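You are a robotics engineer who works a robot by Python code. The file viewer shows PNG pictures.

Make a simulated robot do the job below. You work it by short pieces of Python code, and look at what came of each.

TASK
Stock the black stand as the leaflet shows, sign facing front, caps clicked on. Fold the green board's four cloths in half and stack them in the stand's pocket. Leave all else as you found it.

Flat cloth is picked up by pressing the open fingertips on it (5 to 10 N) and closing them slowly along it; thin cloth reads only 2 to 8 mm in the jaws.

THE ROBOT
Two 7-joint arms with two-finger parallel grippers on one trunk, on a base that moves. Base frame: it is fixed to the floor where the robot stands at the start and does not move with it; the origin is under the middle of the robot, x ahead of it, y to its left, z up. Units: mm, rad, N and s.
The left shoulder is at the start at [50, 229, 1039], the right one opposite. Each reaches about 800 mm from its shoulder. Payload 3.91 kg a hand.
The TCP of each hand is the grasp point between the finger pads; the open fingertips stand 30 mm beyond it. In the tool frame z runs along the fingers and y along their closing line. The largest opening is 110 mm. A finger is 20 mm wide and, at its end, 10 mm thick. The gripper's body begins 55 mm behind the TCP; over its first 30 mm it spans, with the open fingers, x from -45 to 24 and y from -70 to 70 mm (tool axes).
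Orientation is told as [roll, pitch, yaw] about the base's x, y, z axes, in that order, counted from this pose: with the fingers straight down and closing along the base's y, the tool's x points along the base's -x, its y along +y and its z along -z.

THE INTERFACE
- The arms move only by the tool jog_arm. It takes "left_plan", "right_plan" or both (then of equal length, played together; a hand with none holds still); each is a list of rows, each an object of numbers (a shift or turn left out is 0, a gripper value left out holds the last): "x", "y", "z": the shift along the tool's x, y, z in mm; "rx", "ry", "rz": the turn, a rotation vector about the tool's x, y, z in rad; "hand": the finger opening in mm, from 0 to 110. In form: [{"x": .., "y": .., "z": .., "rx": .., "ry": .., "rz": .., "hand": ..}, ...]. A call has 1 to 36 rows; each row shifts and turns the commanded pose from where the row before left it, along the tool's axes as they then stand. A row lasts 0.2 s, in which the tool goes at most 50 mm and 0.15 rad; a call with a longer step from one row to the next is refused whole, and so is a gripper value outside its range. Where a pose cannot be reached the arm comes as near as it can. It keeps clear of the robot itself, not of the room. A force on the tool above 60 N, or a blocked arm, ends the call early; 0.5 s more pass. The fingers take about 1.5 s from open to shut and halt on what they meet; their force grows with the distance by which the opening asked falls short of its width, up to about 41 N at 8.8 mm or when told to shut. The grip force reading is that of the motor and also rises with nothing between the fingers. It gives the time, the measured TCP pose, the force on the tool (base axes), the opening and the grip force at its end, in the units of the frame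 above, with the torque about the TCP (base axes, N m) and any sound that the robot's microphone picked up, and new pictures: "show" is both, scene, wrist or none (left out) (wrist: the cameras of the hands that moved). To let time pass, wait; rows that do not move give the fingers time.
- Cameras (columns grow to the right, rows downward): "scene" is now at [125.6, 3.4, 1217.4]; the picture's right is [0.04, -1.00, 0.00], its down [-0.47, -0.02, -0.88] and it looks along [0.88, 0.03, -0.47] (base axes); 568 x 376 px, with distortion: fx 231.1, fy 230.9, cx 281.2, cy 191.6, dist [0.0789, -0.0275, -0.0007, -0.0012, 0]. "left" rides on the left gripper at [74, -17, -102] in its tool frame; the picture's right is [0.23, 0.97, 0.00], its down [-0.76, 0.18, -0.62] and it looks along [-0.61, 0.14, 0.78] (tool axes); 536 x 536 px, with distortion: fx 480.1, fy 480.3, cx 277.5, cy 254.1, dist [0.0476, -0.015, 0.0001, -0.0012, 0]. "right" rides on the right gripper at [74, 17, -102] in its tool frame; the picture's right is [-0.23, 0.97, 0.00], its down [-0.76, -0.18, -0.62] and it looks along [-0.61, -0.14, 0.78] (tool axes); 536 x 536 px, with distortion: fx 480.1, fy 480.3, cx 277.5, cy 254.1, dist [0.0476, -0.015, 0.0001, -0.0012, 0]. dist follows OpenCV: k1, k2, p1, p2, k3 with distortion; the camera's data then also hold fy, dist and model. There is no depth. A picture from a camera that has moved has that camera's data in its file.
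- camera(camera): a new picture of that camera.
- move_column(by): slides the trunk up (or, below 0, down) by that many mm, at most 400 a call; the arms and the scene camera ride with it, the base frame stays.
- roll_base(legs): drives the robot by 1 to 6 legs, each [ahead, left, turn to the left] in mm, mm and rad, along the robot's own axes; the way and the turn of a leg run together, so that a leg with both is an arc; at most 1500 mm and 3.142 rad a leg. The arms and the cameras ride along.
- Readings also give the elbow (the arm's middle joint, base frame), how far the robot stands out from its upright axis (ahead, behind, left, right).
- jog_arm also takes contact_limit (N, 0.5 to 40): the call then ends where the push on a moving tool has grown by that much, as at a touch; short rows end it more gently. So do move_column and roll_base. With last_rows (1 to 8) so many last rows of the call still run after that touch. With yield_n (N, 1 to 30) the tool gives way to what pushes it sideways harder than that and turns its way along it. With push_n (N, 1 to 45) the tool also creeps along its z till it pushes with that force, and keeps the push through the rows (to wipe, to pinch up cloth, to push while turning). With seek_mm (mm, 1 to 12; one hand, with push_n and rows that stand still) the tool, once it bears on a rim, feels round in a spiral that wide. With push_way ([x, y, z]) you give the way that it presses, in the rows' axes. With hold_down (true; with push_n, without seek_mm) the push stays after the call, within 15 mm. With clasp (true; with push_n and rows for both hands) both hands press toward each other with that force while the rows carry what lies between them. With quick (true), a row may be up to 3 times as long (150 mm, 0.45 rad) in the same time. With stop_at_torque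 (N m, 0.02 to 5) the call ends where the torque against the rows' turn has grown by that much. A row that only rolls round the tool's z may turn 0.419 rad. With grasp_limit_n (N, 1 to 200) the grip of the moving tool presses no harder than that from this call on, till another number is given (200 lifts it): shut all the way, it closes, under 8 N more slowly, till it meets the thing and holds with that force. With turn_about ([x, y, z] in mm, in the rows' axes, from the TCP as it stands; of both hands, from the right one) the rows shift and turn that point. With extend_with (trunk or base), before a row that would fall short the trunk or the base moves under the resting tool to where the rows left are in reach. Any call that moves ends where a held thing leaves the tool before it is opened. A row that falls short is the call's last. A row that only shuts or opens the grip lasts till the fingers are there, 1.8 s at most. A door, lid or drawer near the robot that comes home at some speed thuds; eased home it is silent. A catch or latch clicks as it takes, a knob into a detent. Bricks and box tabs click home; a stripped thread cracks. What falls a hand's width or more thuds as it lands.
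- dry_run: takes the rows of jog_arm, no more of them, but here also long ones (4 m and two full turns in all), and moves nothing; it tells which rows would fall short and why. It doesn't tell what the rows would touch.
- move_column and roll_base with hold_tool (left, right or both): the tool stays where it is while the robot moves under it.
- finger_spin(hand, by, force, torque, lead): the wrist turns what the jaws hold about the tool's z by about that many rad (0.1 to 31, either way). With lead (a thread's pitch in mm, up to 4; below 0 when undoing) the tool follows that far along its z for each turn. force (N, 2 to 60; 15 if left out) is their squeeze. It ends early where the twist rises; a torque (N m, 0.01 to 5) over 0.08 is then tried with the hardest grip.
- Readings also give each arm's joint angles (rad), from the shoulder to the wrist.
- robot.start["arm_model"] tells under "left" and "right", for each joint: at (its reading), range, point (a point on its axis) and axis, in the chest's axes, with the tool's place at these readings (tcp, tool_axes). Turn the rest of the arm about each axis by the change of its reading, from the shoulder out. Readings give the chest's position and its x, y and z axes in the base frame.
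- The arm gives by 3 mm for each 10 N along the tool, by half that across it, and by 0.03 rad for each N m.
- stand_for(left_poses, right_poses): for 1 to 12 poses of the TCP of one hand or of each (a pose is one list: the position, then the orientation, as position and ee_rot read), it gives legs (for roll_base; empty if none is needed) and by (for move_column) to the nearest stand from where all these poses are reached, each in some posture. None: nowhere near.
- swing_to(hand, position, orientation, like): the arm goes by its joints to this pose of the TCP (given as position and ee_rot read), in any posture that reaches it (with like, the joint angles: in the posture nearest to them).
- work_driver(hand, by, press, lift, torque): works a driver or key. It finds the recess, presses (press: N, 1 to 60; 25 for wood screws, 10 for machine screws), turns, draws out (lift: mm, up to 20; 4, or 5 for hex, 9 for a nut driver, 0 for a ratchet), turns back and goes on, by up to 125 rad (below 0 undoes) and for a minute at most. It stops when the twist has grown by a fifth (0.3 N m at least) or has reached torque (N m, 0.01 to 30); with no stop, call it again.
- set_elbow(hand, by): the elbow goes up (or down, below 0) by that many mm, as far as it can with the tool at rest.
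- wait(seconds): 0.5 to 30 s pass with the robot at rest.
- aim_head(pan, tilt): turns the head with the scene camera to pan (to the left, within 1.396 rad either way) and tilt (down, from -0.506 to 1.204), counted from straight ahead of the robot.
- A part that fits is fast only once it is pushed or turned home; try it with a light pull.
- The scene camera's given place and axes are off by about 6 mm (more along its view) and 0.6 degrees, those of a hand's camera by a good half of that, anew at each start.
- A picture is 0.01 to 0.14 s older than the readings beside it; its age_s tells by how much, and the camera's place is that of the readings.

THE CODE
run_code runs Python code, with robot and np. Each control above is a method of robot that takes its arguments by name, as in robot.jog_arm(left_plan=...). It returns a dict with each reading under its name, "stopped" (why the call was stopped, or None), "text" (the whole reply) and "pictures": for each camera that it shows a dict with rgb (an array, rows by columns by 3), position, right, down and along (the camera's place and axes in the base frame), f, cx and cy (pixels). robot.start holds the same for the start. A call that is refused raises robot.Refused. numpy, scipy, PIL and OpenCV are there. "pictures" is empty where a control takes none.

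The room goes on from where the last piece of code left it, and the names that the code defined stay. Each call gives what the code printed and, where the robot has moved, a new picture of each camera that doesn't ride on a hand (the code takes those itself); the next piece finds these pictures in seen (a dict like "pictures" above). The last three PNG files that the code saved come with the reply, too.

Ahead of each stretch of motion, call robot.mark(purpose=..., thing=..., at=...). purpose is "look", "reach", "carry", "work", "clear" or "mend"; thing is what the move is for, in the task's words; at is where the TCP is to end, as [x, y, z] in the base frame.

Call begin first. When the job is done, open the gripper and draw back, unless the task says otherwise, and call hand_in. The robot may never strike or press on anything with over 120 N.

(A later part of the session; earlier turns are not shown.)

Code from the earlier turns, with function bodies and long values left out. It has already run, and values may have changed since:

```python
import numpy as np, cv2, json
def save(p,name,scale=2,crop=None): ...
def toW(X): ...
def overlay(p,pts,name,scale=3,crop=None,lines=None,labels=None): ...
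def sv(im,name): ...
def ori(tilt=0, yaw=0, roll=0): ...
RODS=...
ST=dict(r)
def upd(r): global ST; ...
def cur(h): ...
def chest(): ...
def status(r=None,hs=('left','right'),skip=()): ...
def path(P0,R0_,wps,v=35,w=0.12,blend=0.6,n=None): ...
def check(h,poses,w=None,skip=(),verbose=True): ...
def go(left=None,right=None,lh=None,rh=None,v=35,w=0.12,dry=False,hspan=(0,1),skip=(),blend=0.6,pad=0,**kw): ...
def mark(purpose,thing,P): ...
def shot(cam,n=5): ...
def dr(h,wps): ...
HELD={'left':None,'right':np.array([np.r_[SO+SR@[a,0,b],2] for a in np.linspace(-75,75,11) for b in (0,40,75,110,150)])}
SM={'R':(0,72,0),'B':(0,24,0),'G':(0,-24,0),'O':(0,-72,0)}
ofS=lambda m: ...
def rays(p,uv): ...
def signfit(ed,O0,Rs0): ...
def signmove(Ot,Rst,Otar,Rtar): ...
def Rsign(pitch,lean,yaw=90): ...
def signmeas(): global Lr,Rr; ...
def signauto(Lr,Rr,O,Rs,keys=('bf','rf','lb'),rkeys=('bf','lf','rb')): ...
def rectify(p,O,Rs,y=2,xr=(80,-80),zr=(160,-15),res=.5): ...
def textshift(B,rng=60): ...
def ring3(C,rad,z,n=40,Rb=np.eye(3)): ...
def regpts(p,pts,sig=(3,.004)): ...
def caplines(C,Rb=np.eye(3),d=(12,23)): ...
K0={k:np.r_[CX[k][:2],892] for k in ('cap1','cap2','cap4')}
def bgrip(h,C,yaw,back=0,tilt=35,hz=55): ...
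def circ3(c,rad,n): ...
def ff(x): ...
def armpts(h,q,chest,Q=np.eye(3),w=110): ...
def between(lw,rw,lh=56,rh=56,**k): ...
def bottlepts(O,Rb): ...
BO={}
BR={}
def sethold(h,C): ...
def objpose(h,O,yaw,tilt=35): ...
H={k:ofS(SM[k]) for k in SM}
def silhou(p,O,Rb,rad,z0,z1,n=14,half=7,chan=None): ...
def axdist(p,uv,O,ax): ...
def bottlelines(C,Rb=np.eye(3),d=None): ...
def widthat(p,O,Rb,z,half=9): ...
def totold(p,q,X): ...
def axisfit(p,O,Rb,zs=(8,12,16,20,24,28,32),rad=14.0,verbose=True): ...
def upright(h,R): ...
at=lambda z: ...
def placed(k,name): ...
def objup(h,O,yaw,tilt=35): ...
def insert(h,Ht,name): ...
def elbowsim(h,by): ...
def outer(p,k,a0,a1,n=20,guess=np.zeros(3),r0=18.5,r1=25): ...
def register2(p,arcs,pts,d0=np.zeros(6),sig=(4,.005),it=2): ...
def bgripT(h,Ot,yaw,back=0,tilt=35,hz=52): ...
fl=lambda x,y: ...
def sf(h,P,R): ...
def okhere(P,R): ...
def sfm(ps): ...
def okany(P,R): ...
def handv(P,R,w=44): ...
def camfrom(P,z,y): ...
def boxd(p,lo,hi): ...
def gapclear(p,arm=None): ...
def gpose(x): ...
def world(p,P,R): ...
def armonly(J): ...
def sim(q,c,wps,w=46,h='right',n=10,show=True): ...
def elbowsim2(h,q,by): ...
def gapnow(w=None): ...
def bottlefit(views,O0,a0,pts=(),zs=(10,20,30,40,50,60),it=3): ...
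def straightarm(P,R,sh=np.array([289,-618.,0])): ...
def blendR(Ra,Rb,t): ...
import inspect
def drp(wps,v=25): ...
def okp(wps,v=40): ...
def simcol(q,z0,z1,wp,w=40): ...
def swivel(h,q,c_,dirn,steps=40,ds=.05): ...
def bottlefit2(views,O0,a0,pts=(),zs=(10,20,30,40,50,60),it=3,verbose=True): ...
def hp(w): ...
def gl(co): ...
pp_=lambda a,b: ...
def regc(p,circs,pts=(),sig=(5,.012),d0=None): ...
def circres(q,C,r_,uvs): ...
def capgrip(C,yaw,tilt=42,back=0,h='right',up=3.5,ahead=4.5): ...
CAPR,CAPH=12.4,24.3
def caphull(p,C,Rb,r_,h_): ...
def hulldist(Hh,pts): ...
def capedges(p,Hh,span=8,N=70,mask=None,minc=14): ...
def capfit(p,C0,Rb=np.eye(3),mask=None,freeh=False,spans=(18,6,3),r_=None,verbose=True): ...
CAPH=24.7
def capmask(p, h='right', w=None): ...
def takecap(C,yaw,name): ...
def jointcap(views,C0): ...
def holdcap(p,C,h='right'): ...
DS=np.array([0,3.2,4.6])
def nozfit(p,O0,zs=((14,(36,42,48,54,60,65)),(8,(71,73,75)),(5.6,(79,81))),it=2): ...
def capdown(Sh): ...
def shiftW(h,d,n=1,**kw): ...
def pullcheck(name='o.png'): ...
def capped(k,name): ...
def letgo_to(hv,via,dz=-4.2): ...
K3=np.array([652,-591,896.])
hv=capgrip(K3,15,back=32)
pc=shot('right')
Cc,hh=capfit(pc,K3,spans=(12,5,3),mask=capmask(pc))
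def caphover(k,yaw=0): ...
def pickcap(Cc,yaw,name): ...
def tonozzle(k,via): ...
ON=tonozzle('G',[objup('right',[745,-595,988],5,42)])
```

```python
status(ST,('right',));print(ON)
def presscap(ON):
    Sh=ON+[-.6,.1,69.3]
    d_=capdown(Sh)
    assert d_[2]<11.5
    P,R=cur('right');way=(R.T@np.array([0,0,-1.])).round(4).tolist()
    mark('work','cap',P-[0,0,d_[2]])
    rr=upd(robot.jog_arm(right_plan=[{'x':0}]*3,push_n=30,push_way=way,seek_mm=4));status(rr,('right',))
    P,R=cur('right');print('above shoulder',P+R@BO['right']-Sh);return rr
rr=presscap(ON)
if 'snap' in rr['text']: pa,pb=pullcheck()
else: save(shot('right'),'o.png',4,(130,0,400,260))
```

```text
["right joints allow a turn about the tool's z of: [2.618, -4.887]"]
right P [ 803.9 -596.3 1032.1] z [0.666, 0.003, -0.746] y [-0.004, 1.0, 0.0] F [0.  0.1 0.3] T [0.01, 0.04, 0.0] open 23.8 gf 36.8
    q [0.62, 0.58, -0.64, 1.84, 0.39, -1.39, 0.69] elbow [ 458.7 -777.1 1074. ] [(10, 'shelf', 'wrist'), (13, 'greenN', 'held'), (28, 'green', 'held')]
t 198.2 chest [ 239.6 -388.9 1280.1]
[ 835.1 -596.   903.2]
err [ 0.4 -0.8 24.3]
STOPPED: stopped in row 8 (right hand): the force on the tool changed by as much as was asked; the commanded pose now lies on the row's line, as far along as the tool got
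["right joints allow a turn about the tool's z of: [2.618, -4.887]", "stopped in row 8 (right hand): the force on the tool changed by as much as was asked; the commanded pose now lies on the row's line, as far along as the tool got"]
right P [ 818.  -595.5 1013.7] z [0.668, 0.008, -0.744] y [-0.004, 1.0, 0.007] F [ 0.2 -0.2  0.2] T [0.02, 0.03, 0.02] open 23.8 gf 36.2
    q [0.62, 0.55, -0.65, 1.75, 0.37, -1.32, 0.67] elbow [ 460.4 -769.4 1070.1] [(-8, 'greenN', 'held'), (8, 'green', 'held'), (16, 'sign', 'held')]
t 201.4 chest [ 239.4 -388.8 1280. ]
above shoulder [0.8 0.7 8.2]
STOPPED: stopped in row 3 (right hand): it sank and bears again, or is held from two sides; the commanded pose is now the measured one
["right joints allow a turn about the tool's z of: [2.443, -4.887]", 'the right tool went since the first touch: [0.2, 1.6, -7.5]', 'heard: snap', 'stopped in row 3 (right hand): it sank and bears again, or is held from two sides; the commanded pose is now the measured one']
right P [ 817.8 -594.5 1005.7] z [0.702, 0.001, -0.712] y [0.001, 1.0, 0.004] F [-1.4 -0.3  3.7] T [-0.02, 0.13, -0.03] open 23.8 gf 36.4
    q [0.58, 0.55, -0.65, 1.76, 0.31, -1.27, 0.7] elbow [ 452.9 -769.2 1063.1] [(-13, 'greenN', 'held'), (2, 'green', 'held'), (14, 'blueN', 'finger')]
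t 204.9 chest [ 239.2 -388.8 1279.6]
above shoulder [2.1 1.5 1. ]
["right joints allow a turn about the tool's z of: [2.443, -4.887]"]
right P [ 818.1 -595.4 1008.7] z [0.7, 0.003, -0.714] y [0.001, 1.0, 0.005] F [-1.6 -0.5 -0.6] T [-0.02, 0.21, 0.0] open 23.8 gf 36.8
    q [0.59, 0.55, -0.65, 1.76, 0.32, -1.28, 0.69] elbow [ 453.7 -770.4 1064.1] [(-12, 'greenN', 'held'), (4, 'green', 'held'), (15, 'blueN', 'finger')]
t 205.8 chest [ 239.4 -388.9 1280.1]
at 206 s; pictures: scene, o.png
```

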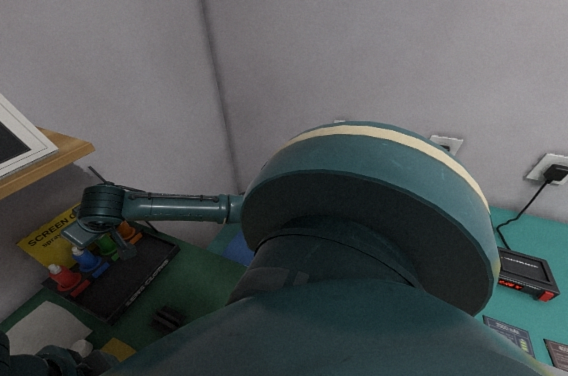

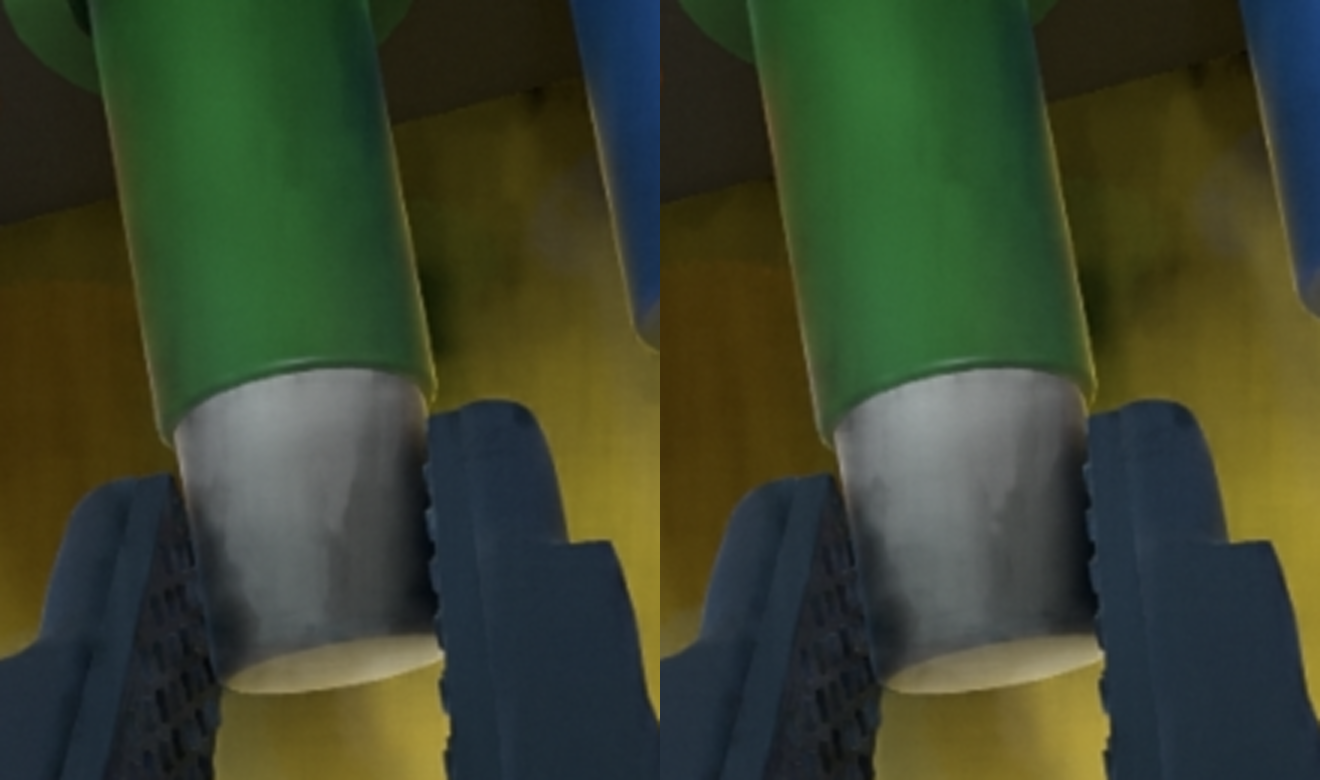

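```python
status(ST)
capped('G','green')
K2=K0['cap2']+np.array([-2,3.5,4.5])
hv=capgrip(K2,6,back=32)
LW=[((560,-190,1045),ori(0,-92))]
P,R=cur('right');CW=[(P+[-58,0,2],R),((690,-500,985),ori(43,4)),(hv[0]+[0,0,10],hv[1]),hv]
check('left',path(*cur('left'),LW,30),80);check('right',path(*cur('right'),CW,30),42);between(LW,CW,lh=80,rh=42)
print(dr('left',LW))
```

```text
["right joints allow a turn about the tool's z of: [2.443, -4.887]"]
left P [ 477.5 -410.2 1071.3] z [-0.019, -0.068, -0.998] y [0.985, -0.174, -0.007] F [-1.2 -2.4  3.1] T [0.33, -0.11, 0.04] open 79.9 gf 0.0
    q [1.98, 0.1, -1.92, 2.22, 1.72, -1.02, 0.27] elbow [ 576.3 -146.5 1397.2] [(91, 'leaflet', 'upper'), (136, 'shelf', 'upper'), (148, 'board', 'finger')]
right P [ 818.1 -595.4 1008.7] z [0.7, 0.003, -0.714] y [0.001, 1.0, 0.005] F [-1.6 -0.5 -0.6] T [-0.02, 0.21, 0.0] open 23.8 gf 36.8
    q [0.59, 0.55, -0.65, 1.76, 0.32, -1.28, 0.69] elbow [ 453.7 -770.4 1064.1] [(-12, 'greenN', 'held'), (4, 'green', 'held'), (15, 'blueN', 'finger')]
t 205.8 chest [ 239.4 -388.9 1280.1]
check left 10 rows; ikerr 0.0 [(87, ('fan', 'cam')), (93, ('shelf', 'wrist')), (95, ('leaflet', 'upper')), (120, ('leaflet', 'wrist')), (123, ('board', 'finger'))] q [2.09, 0.85, -2.34, 2.33, 1.58, -1.09, -0.26] elbow [ 481.8   64.4 1374.9]
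check right 11 rows; ikerr 0.0 [(-11, ('greenN', 'held')), (6, ('green', 'held')), (9, ('cap2', 'held')), (12, ('blueN', 'finger')), (13, ('orangeN', 'finger'))] q [0.35, 0.32, -0.99, 2.05, -0.12, -1.52, 0.94] elbow [ 403.5 -697.9 1002.3]
between arms (163, 7, 'body', 'body')
every row is in reach
at 206 s; pictures: scene
```

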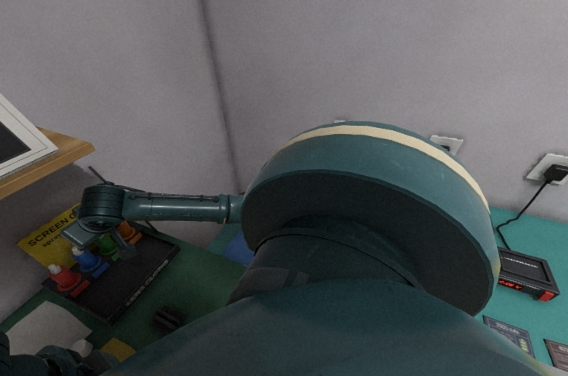

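```python
def letgo_to(hv,via,dz=-4.2,left=None,rh=42):
    P,R=cur('right');mark('clear','cap',P+[-55,0,8]);t=R.T@np.array([0,0,dz/2]);row=dict(zip('xyz',t.tolist()))
    rr=upd(robot.jog_arm(right_plan=[row,row,{'hand':28},{'hand':35}]));HELD['right']=None;print(toW(rr['right_contact_force']),rr['right_opening'])
    P,R=cur('right');CW=[(P+[-60,0,6],R)]+via+[(hv[0]+[0,0,10],hv[1]),hv]
    o=check('right',path(*cur('right'),CW,30),rh);assert o[0][0]>3
    mark('reach','cap',hv[0])
    rr=go(right=CW,left=left,rh=rh,hspan=(.35,1),v=30,pad=1);status(rr)
letgo_to(hv,[((690,-500,985),ori(43,4))],left=LW)
pc=shot('right');save(pc,'r.png',2);plA=shot('left');save(plA,'l.png',2)
Cc,hh=capfit(pc,K2,spans=(14,5,3),mask=capmask(pc))
overlay(pc,None,'o.png',5,(190,50,330,200),lines=caplines(Cc,d=(CAPR,hh)))
```

```text
[-0.2  0.1  0. ] 34.8
check right 11 rows; ikerr 0.0 [(8, ('greenN', 'finger')), (10, ('blueN', 'finger')), (12, ('orangeN', 'finger')), (17, ('blue', 'finger')), (21, ('stand', 'finger'))] q [0.35, 0.32, -0.99, 2.05, -0.12, -1.52, 0.94] elbow [ 403.5 -697.8 1002.2]
["left joints allow a turn about the tool's z of: [2.618, -3.142]", "right joints allow a turn about the tool's z of: [1.047, -5.411]"]
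left P [ 560.5 -189.6 1044.1] z [-0.003, -0.002, -1.0] y [0.999, -0.034, -0.003] F [-0.9 -2.8  2.9] T [0.36, -0.07, 0.04] open 79.9 gf 0.0
    q [1.95, 0.92, -2.18, 2.33, 1.53, -1.2, -0.26] elbow [ 477.9   77.8 1343.1] [(85, 'fan', 'cam'), (92, 'shelf', 'wrist'), (119, 'leaflet', 'wrist')]
right P [ 656.4 -428.4  951.6] z [0.667, 0.07, -0.742] y [-0.103, 0.995, 0.001] F [-0.2 -0.   0.1] T [0.02, -0.01, 0.01] open 42.0 gf 0.0
    q [0.35, 0.32, -0.99, 2.05, -0.12, -1.52, 0.94] elbow [ 402.8 -699.  1003. ] [(23, 'stand', 'finger'), (24, 'cap2', 'finger'), (28, 'cap1', 'finger')]
t 209.6 chest [ 239.7 -388.8 1280.6]
cap [ 694.1 -424.7  896.7] h 24.7 40 med 0.10 px
at 210 s; pictures: scene, r.png, l.png, o.png
```

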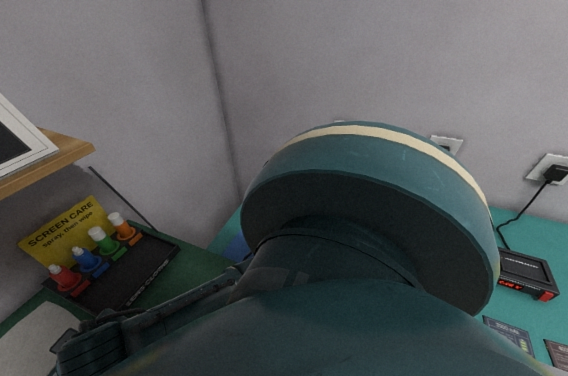

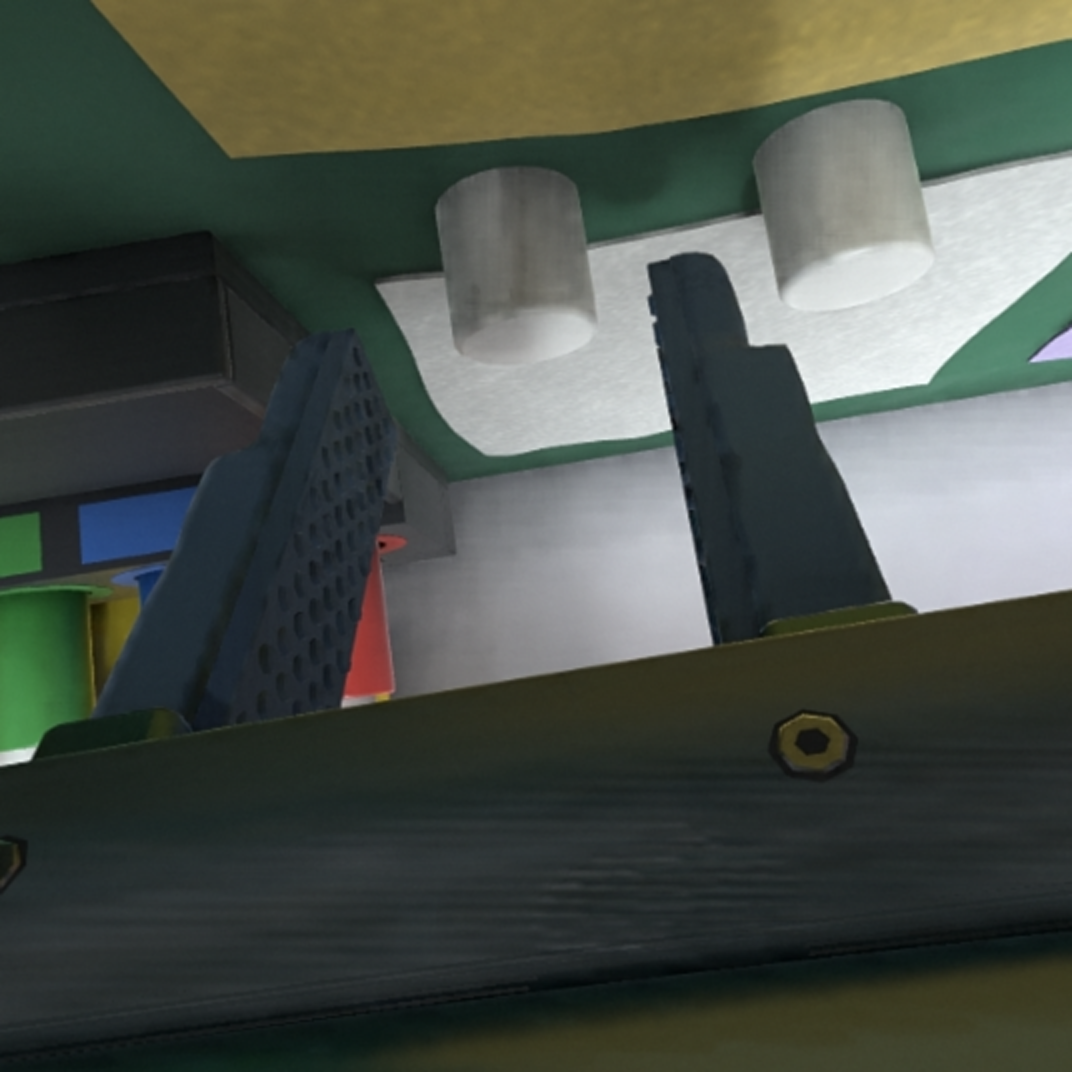

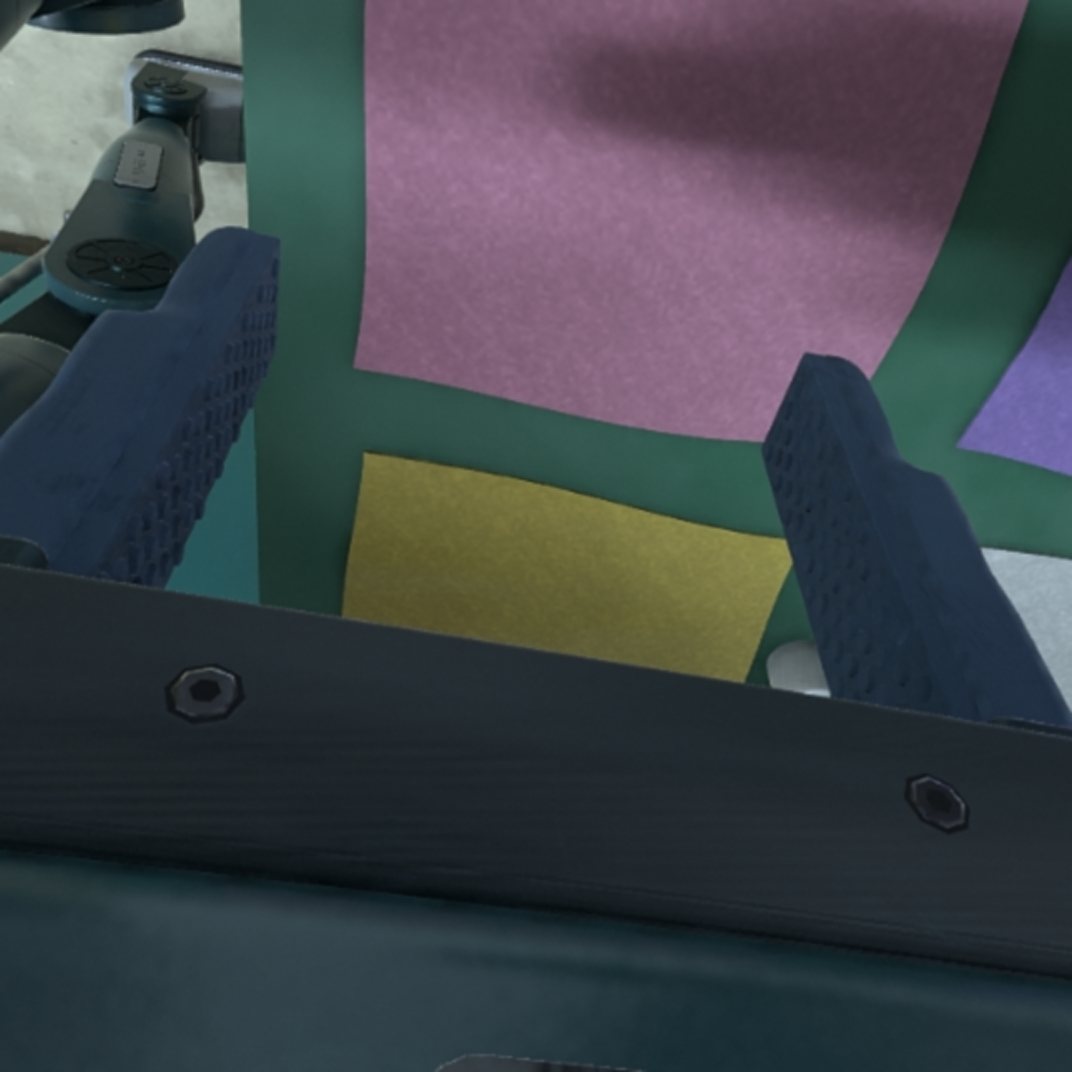

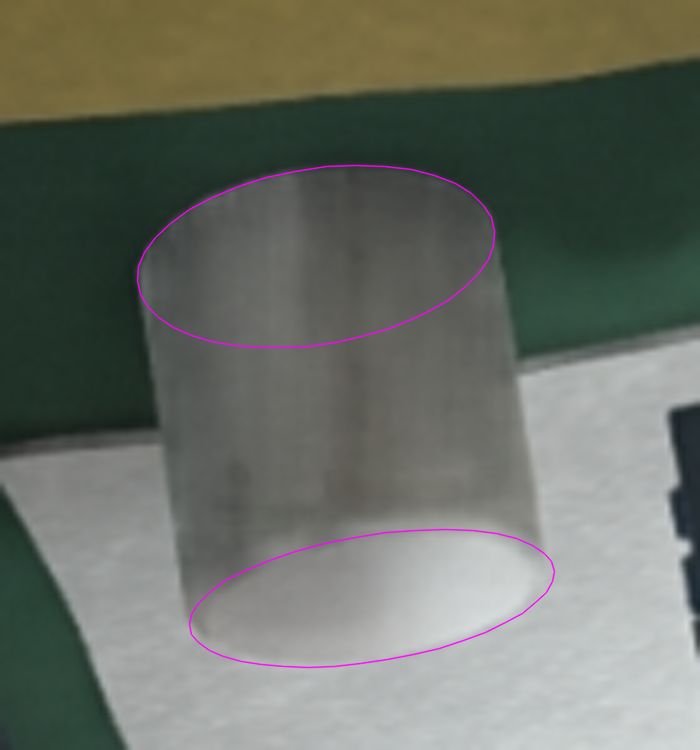

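```python
src=inspect.getsource(capedges).replace("g_=s_[:-16]-s_[16:];","g_=s_[:-16]-s_[16:];g_=np.abs(g_) if span<=8 else g_;");exec(src)
Cc,hh=capfit(pc,Cc,spans=(4,3),mask=capmask(pc))
K1,_=capfit(pc,K0['cap1']+np.array([-3,3.5,4.5]),spans=(14,5,3),mask=capmask(pc))
pcA=pc
pickcap(Cc,6,'cap2')
ON=tonozzle('B',[objup('right',[755,-510,990],2,42)])
```

```text
cap [ 694.1 -424.7  896.7] h 24.7 63 med 0.20 px
cap [ 691.8 -370.   897.5] h 24.7 64 med 0.18 px
["right joints allow a turn about the tool's z of: [1.222, -5.411]"]
right P [ 676.6 -426.   929. ] z [0.667, 0.07, -0.742] y [-0.103, 0.995, 0.001] F [-0.1  0.1  0.3] T [-0.02, 0.01, 0.0] open 42.0 gf 0.0
    q [0.36, 0.3, -0.98, 1.94, -0.11, -1.42, 0.94] elbow [ 406.  -694.9 1002.9] [(8, 'cap1', 'finger'), (10, 'board', 'finger'), (17, 'stand', 'finger')]
t 210.8 chest [ 239.7 -388.9 1280.6]
cap [ 695.2 -424.9  895.8] h 24.7 56 med 0.26 px
off [-0.6 -0.4  1.5]
23.8 36.6
cap [ 695.9 -424.2  895.1] h 24.7 27 med 0.18 px
in hand [ 8.7 -0.4 37.8]
check right 10 rows; ikerr 0.0 [(10, ('shelf', 'wrist')), (12, ('board', 'held')), (13, ('blueN', 'held')), (20, ('cap1', 'finger')), (28, ('blue', 'held'))] q [0.63, 0.43, -0.66, 1.82, 0.27, -1.48, 0.7] elbow [ 472.4 -734.7 1057.9]
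["right joints allow a turn about the tool's z of: [2.094, -4.887]"]
right P [ 802.6 -547.  1034.4] z [0.668, -0.001, -0.744] y [-0.004, 1.0, -0.005] F [0.3 0.4 0.3] T [-0.03, 0.07, -0.04] open 23.8 gf 36.4
    q [0.63, 0.42, -0.65, 1.82, 0.26, -1.48, 0.69] elbow [ 472.5 -734.4 1056.9] [(9, 'shelf', 'wrist'), (14, 'blueN', 'held'), (29, 'blue', 'held')]
t 215.1 chest [ 239.6 -388.9 1280.6]
noz [ 835.  -547.8  903.2] [-0.3  0.2  0. ] 19 [-0.4  1.  -0.4  0.6 -0.4 -0.   0.2 -0.5  0.2 -0.2  0.8 -0.2  0.6 -0.4
  0.6 -0.6  0.6 -0.5  0.4]
at 215 s; pictures: scene, o.png
```

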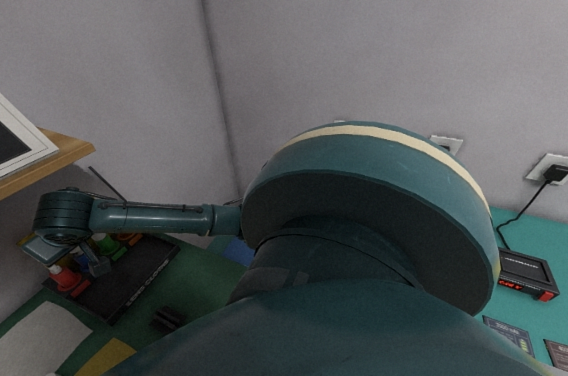

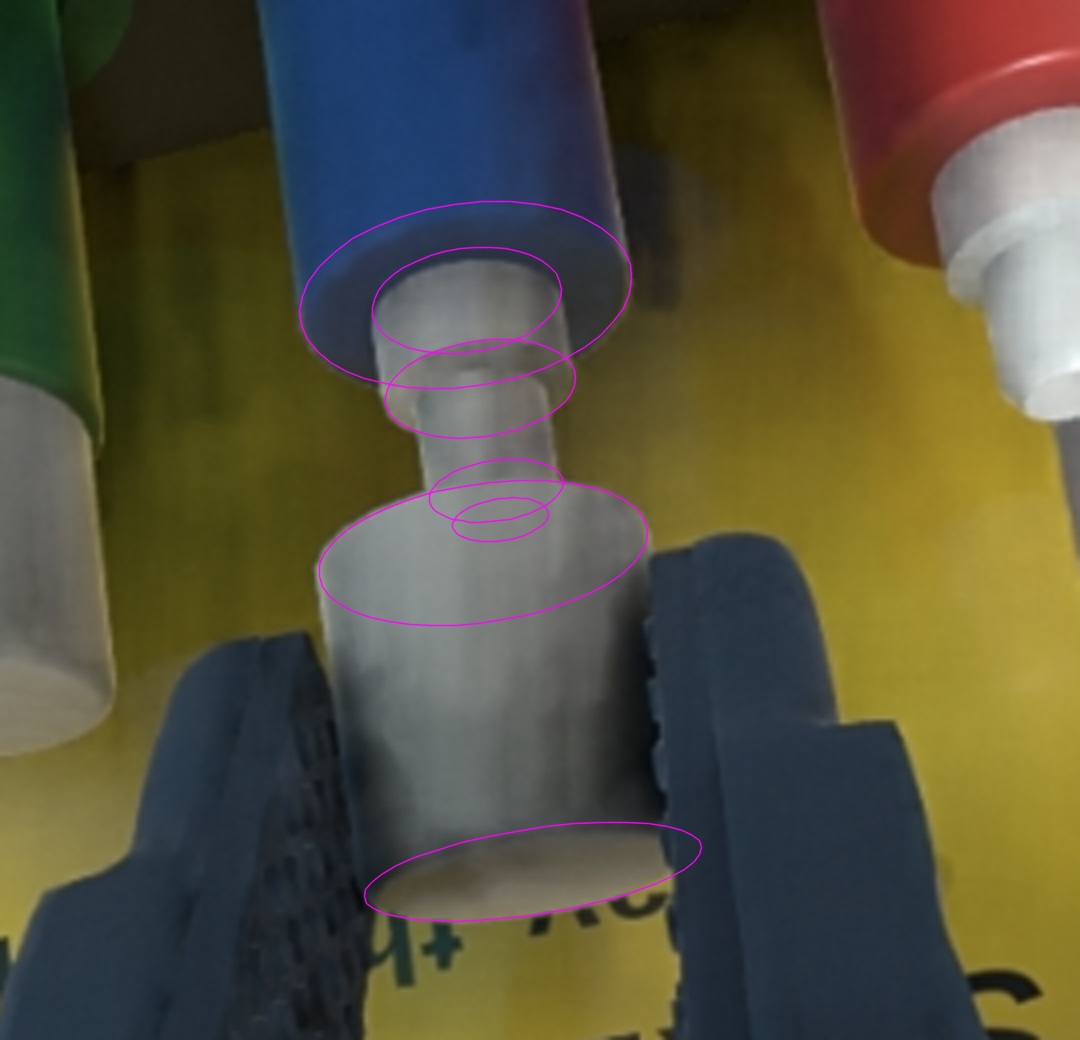

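```python
BO['right']=np.array([9.3,-.1,36.5])
rr=presscap(ON+[0,-.2,.4])
if 'snap' in rr['text']: pa,pb=pullcheck()
else: save(shot('right'),'o.png',4,(130,0,400,260))
```

```text
err [-0.3 -0.2 24.4]
STOPPED: stopped in row 9 (right hand): the force on the tool changed by as much as was asked; the commanded pose now lies on the row's line, as far along as the tool got
["right joints allow a turn about the tool's z of: [2.094, -4.887]", "stopped in row 9 (right hand): the force on the tool changed by as much as was asked; the commanded pose now lies on the row's line, as far along as the tool got"]
right P [ 817.1 -548.3 1008.3] z [0.669, 0.002, -0.743] y [-0.005, 1.0, -0.001] F [0.2 0.4 1.1] T [-0.01, 0.06, -0.03] open 23.8 gf 36.2
    q [0.61, 0.41, -0.66, 1.73, 0.24, -1.38, 0.68] elbow [ 469.9 -729.3 1053.2] [(-14, 'blueN', 'held'), (2, 'blue', 'held'), (15, 'sign', 'held')]
t 218.5 chest [ 239.4 -388.8 1280.6]
above shoulder [ 0.3 -0.4  2.1]
STOPPED: stopped in row 3 (right hand): it sank and bears again, or is held from two sides; the commanded pose is now the measured one
["right joints allow a turn about the tool's z of: [1.92, -4.887]", 'the right tool went since the first touch: [-0.5, 1.6, -1.1]', 'heard: snap', 'stopped in row 3 (right hand): it sank and bears again, or is held from two sides; the commanded pose is now the measured one']
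right P [ 817.2 -546.4 1006.7] z [0.685, -0.007, -0.729] y [-0.002, 1.0, -0.012] F [-1.   0.   2.7] T [0.11, 0.08, 0.02] open 23.8 gf 36.7
    q [0.6, 0.4, -0.67, 1.73, 0.21, -1.37, 0.69] elbow [ 468.4 -726.9 1050.1] [(-14, 'blueN', 'held'), (1, 'blue', 'held'), (15, 'redN', 'finger')]
t 223.4 chest [ 238.7 -388.9 1280.4]
above shoulder [1.  1.1 0.8]
["right joints allow a turn about the tool's z of: [1.92, -4.887]"]
right P [ 817.9 -547.  1010.7] z [0.68, -0.011, -0.734] y [0.0, 1.0, -0.015] F [-1.5 -0.4 -0.1] T [0.03, 0.26, 0.0] open 23.8 gf 36.7
    q [0.61, 0.4, -0.66, 1.73, 0.22, -1.38, 0.68] elbow [ 470.7 -726.5 1051.7] [(-12, 'blueN', 'held'), (4, 'blue', 'held'), (14, 'sign', 'held')]
t 224.4 chest [ 239.2 -389.  1280.4]
at 224 s; pictures: scene, o.png
```

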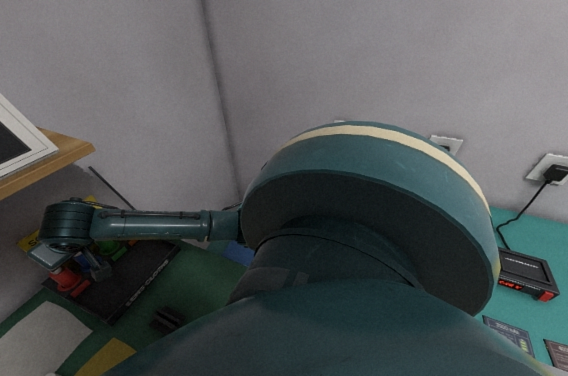

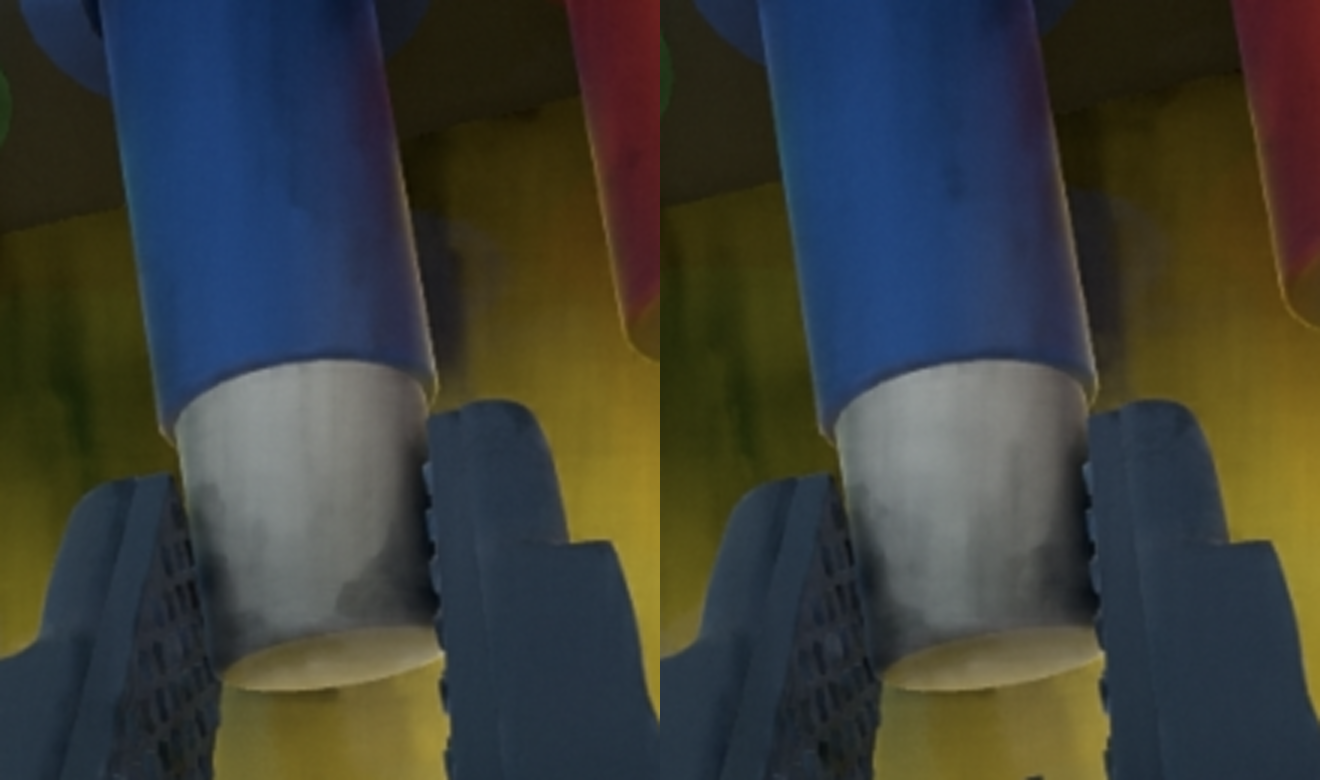

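```python
capped('B','blue')
K1=K1+[1.2,0,-.8]
hv=capgrip(K1,8,back=32)
print(dr('right',[(cur('right')[0]+[-60,0,2],cur('right')[1]),((690,-450,985),ori(43,5)),hv,capgrip(K1,8)]))
letgo_to(hv,[((690,-450,985),ori(43,5))])
pc=shot('right');save(pc,'r.png',2);pcB=pc
Cc,hh=capfit(pc,K1,spans=(8,4,3),mask=capmask(pc))
overlay(pc,None,'o2.png',5,(190,50,330,200),lines=caplines(Cc,d=(CAPR,hh)))
```

```text
every row is in reach
[ 0.5 -0.1  0.2] 34.8
check right 11 rows; ikerr 0.0 [(9, ('blueN', 'finger')), (11, ('redN', 'finger')), (13, ('greenN', 'finger')), (18, ('red', 'finger')), (26, ('cap1', 'finger'))] q [0.37, 0.16, -1.04, 1.94, -0.18, -1.54, 0.92] elbow [ 410.6 -651.   996.1]
["right joints allow a turn about the tool's z of: [0.698, -5.585]"]
left P [ 560.2 -189.9 1044.3] z [-0.003, 0.0, -1.0] y [0.999, -0.034, -0.003] F [-1.1 -2.5  2.7] T [0.33, -0.1, 0.03] open 79.9 gf 0.1
    q [1.95, 0.92, -2.18, 2.33, 1.54, -1.2, -0.26] elbow [ 478.2   77.9 1344.1] [(86, 'fan', 'cam'), (92, 'shelf', 'wrist'), (119, 'leaflet', 'wrist')]
right P [ 655.3 -374.8  951.9] z [0.665, 0.09, -0.742] y [-0.138, 0.99, -0.004] F [ 0.4 -0.2  0.2] T [0.02, 0.06, 0.03] open 41.8 gf 0.1
    q [0.36, 0.16, -1.03, 1.94, -0.19, -1.53, 0.91] elbow [ 408.9 -649.7  995.1] [(25, 'cap1', 'finger'), (31, 'board', 'finger'), (73, 'stand', 'finger')]
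t 228.3 chest [ 239.3 -389.  1280.1]
cap [ 692.7 -369.3  896.8] h 24.7 60 med 0.19 px
at 228 s; pictures: scene, r.png, o2.png
```

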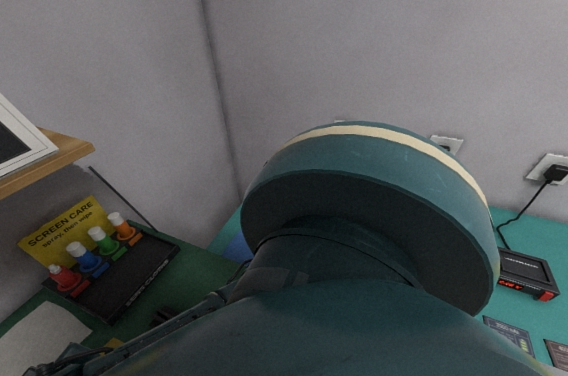

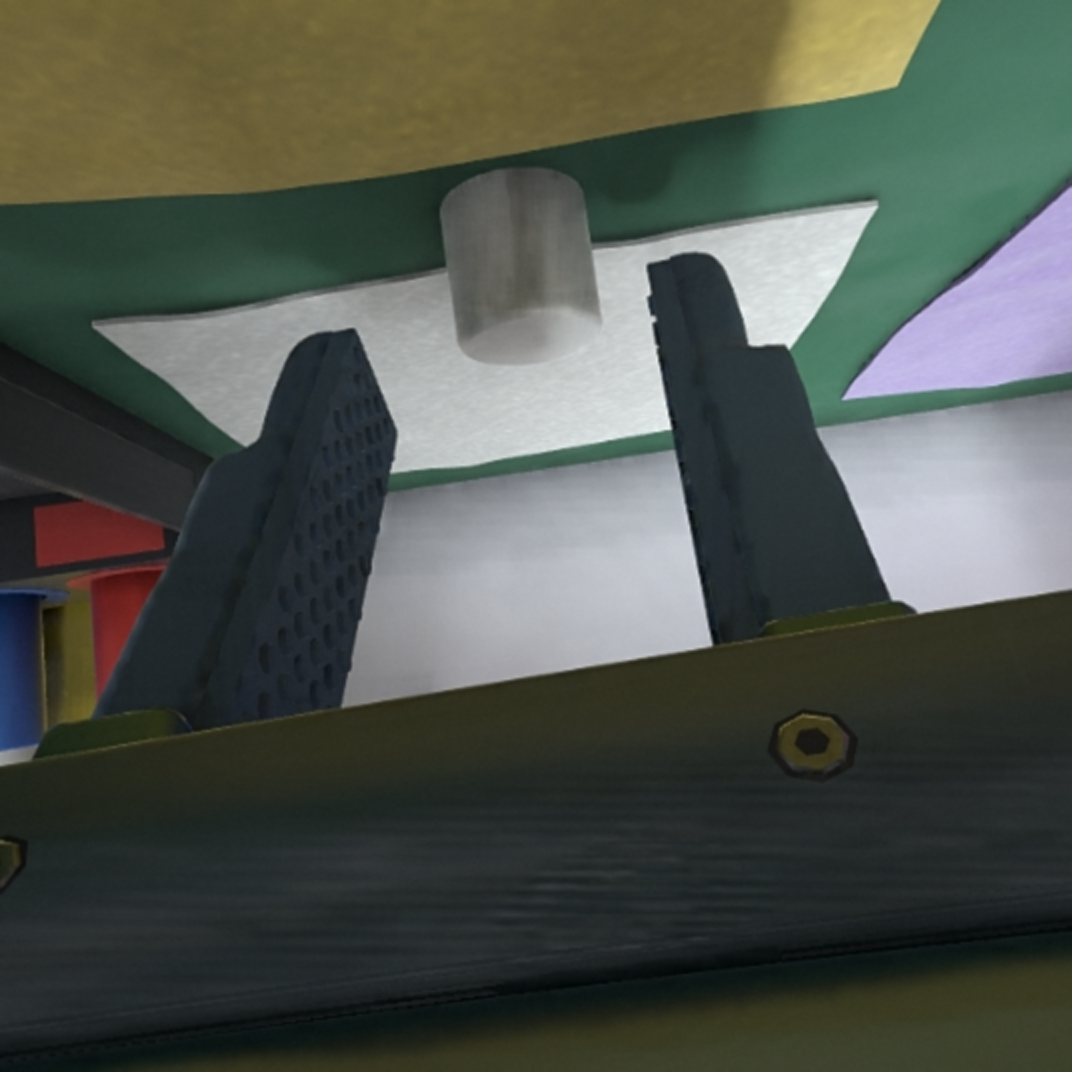

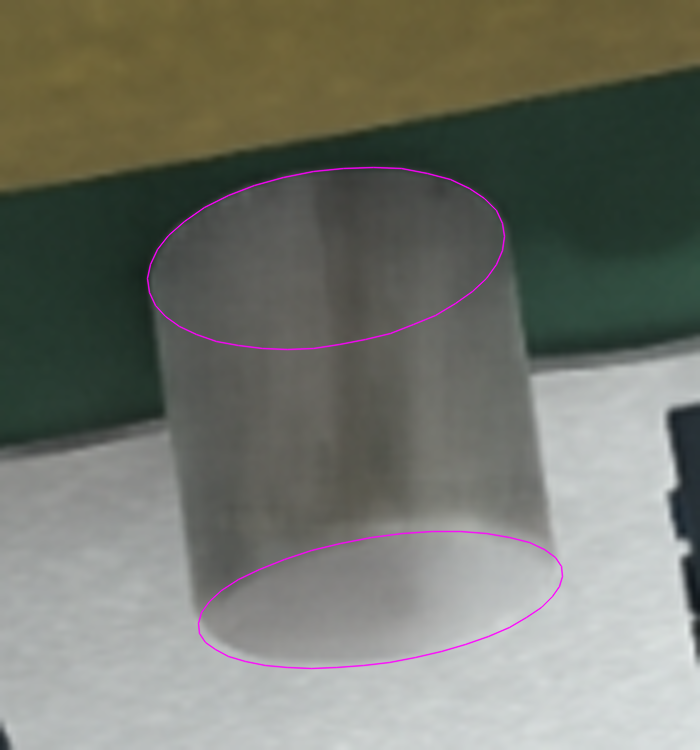

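```python
pickcap(Cc,8,'cap1')
ON=tonozzle('R',[objup('right',[755,-460,990],3,42)])
```

```text
["right joints allow a turn about the tool's z of: [0.698, -5.411]"]
right P [ 675.2 -371.1  929.9] z [0.661, 0.097, -0.744] y [-0.139, 0.99, 0.005] F [ 0.1 -0.   0.3] T [0.01, 0.04, 0.01] open 41.8 gf 0.0
    q [0.38, 0.16, -1.03, 1.83, -0.16, -1.44, 0.93] elbow [ 415.5 -648.5  998. ] [(10, 'board', 'finger'), (70, 'stand', 'finger'), (84, 'holder', 'body')]
t 229.8 chest [ 239.2 -389.  1280.1]
cap [ 692.3 -369.7  896.5] h 24.7 69 med 0.31 px
off [ 0.7 -0.5  0.7]
24.0 37.6
cap [ 692.2 -368.8  896.5] h 24.7 31 med 0.20 px
in hand [ 9.5 -0.1 36.2]
check right 10 rows; ikerr 0.0 [(11, ('shelf', 'wrist')), (13, ('board', 'held')), (13, ('redN', 'held')), (28, ('red', 'held')), (31, ('blueN', 'finger'))] q [0.64, 0.28, -0.68, 1.77, 0.16, -1.51, 0.71] elbow [ 482.3 -692.3 1047.9]
["right joints allow a turn about the tool's z of: [1.745, -5.061]"]
right P [ 804.4 -500.  1032.9] z [0.667, 0.004, -0.745] y [0.0, 1.0, 0.005] F [0.4 0.2 0.1] T [-0.01, 0.06, -0.02] open 24.0 gf 37.5
    q [0.64, 0.28, -0.67, 1.76, 0.16, -1.52, 0.7] elbow [ 481.9 -691.4 1047.9] [(10, 'shelf', 'wrist'), (13, 'redN', 'held'), (28, 'red', 'held')]
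t 234.2 chest [ 239.3 -388.9 1280.3]
noz [ 833.4 -501.   903.2] [-1.3 -0.9  0. ] 19 [-2.1  0.9 -0.8  0.4 -0.2 -0.6  1.   0.1  0.2  0.   0.5 -0.3  0.3 -0.4
  0.3 -0.8  0.2 -0.9  0.2]
at 234 s; pictures: scene, o.png
```

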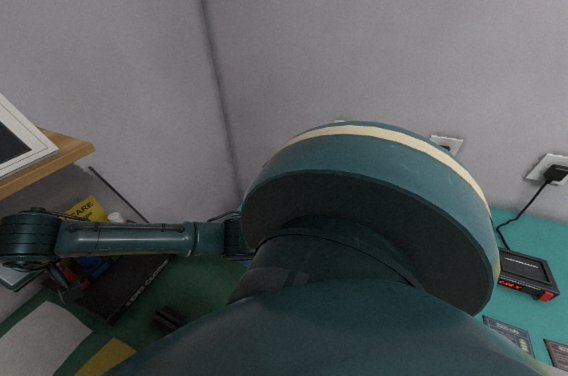

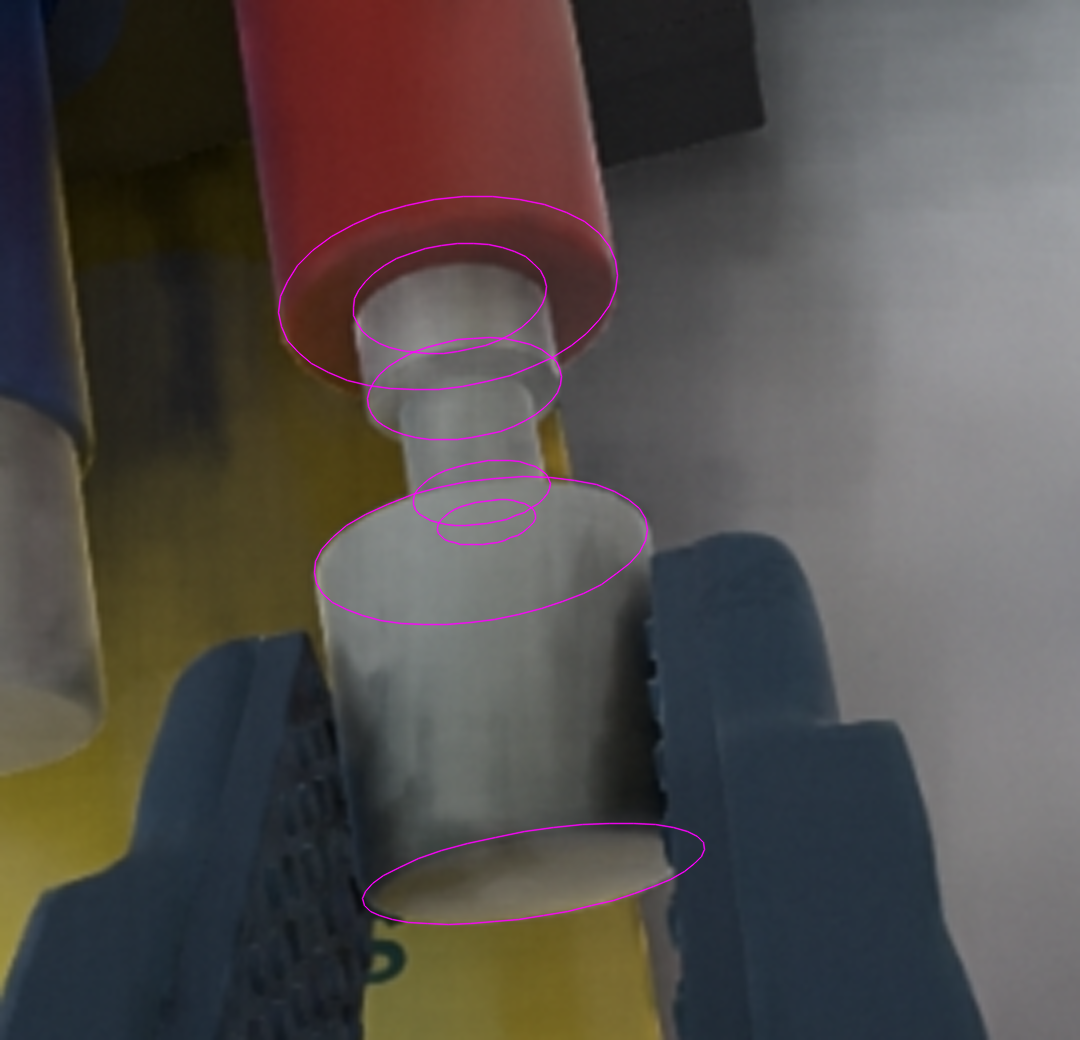

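```python
ON=nozfit(shot('right'),ON+[.5,0,1.4])
rr=presscap(ON+[0,-.2,0])
if 'snap' in rr['text']: pa,pb=pullcheck()
else: save(shot('right'),'o.png',4,(130,0,400,260))
```

```text
noz [ 833.6 -501.   904.6] [-0.3 -0.   0. ] 19 [-0.7  0.1 -1.1  0.6 -0.3  0.3  0.6 -0.7  1.1 -0.1  0.1 -0.2  0.1 -0.
  0.2 -0.6  0.2 -0.6  0.3]
err [-0.5  0.2 24.5]
STOPPED: stopped in row 9 (right hand): the force on the tool changed by as much as was asked; the commanded pose now lies on the row's line, as far along as the tool got
["right joints allow a turn about the tool's z of: [1.571, -5.061]", "stopped in row 9 (right hand): the force on the tool changed by as much as was asked; the commanded pose now lies on the row's line, as far along as the tool got"]
right P [ 816.  -501.1 1008.5] z [0.671, 0.004, -0.742] y [0.0, 1.0, 0.005] F [-0.   0.5  1. ] T [-0.04, -0.02, -0.03] open 24.0 gf 37.6
    q [0.62, 0.27, -0.68, 1.69, 0.14, -1.42, 0.7] elbow [ 478.  -689.1 1044. ] [(-13, 'redN', 'held'), (3, 'red', 'held'), (17, 'blueN', 'finger')]
t 237.6 chest [ 239.  -388.9 1280.3]
above shoulder [0.3 0.1 1.4]
STOPPED: stopped in row 3 (right hand): it sank and bears again, or is held from two sides; the commanded pose is now the measured one
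["right joints allow a turn about the tool's z of: [1.571, -5.061]", 'the right tool went since the first touch: [0.3, 1.4, -1.1]', 'heard: snap', 'stopped in row 3 (right hand): it sank and bears again, or is held from two sides; the commanded pose is now the measured one']
right P [ 816.8 -499.5 1007.4] z [0.686, -0.008, -0.728] y [0.004, 1.0, -0.008] F [-1.8 -0.1  2.3] T [-0.04, 0.01, -0.05] open 24.0 gf 37.5
    q [0.61, 0.27, -0.69, 1.69, 0.11, -1.41, 0.7] elbow [ 476.9 -686.5 1041.8] [(-13, 'redN', 'held'), (2, 'red', 'held'), (17, 'sign', 'held')]
t 242.2 chest [ 239.1 -389.  1279.9]
above shoulder [1.7 1.2 0.6]
["right joints allow a turn about the tool's z of: [1.571, -5.061]"]
right P [ 816.6 -499.1 1011.3] z [0.685, -0.006, -0.729] y [0.002, 1.0, -0.007] F [-0.2  0.2 -0.5] T [-0.0, 0.02, -0.01] open 24.0 gf 37.7
    q [0.62, 0.26, -0.69, 1.69, 0.11, -1.42, 0.7] elbow [ 478.3 -686.  1043.1] [(-10, 'redN', 'held'), (6, 'red', 'held'), (17, 'sign', 'held')]
t 243.1 chest [ 239.3 -389.  1280.3]
at 243 s; pictures: scene, o.png
```

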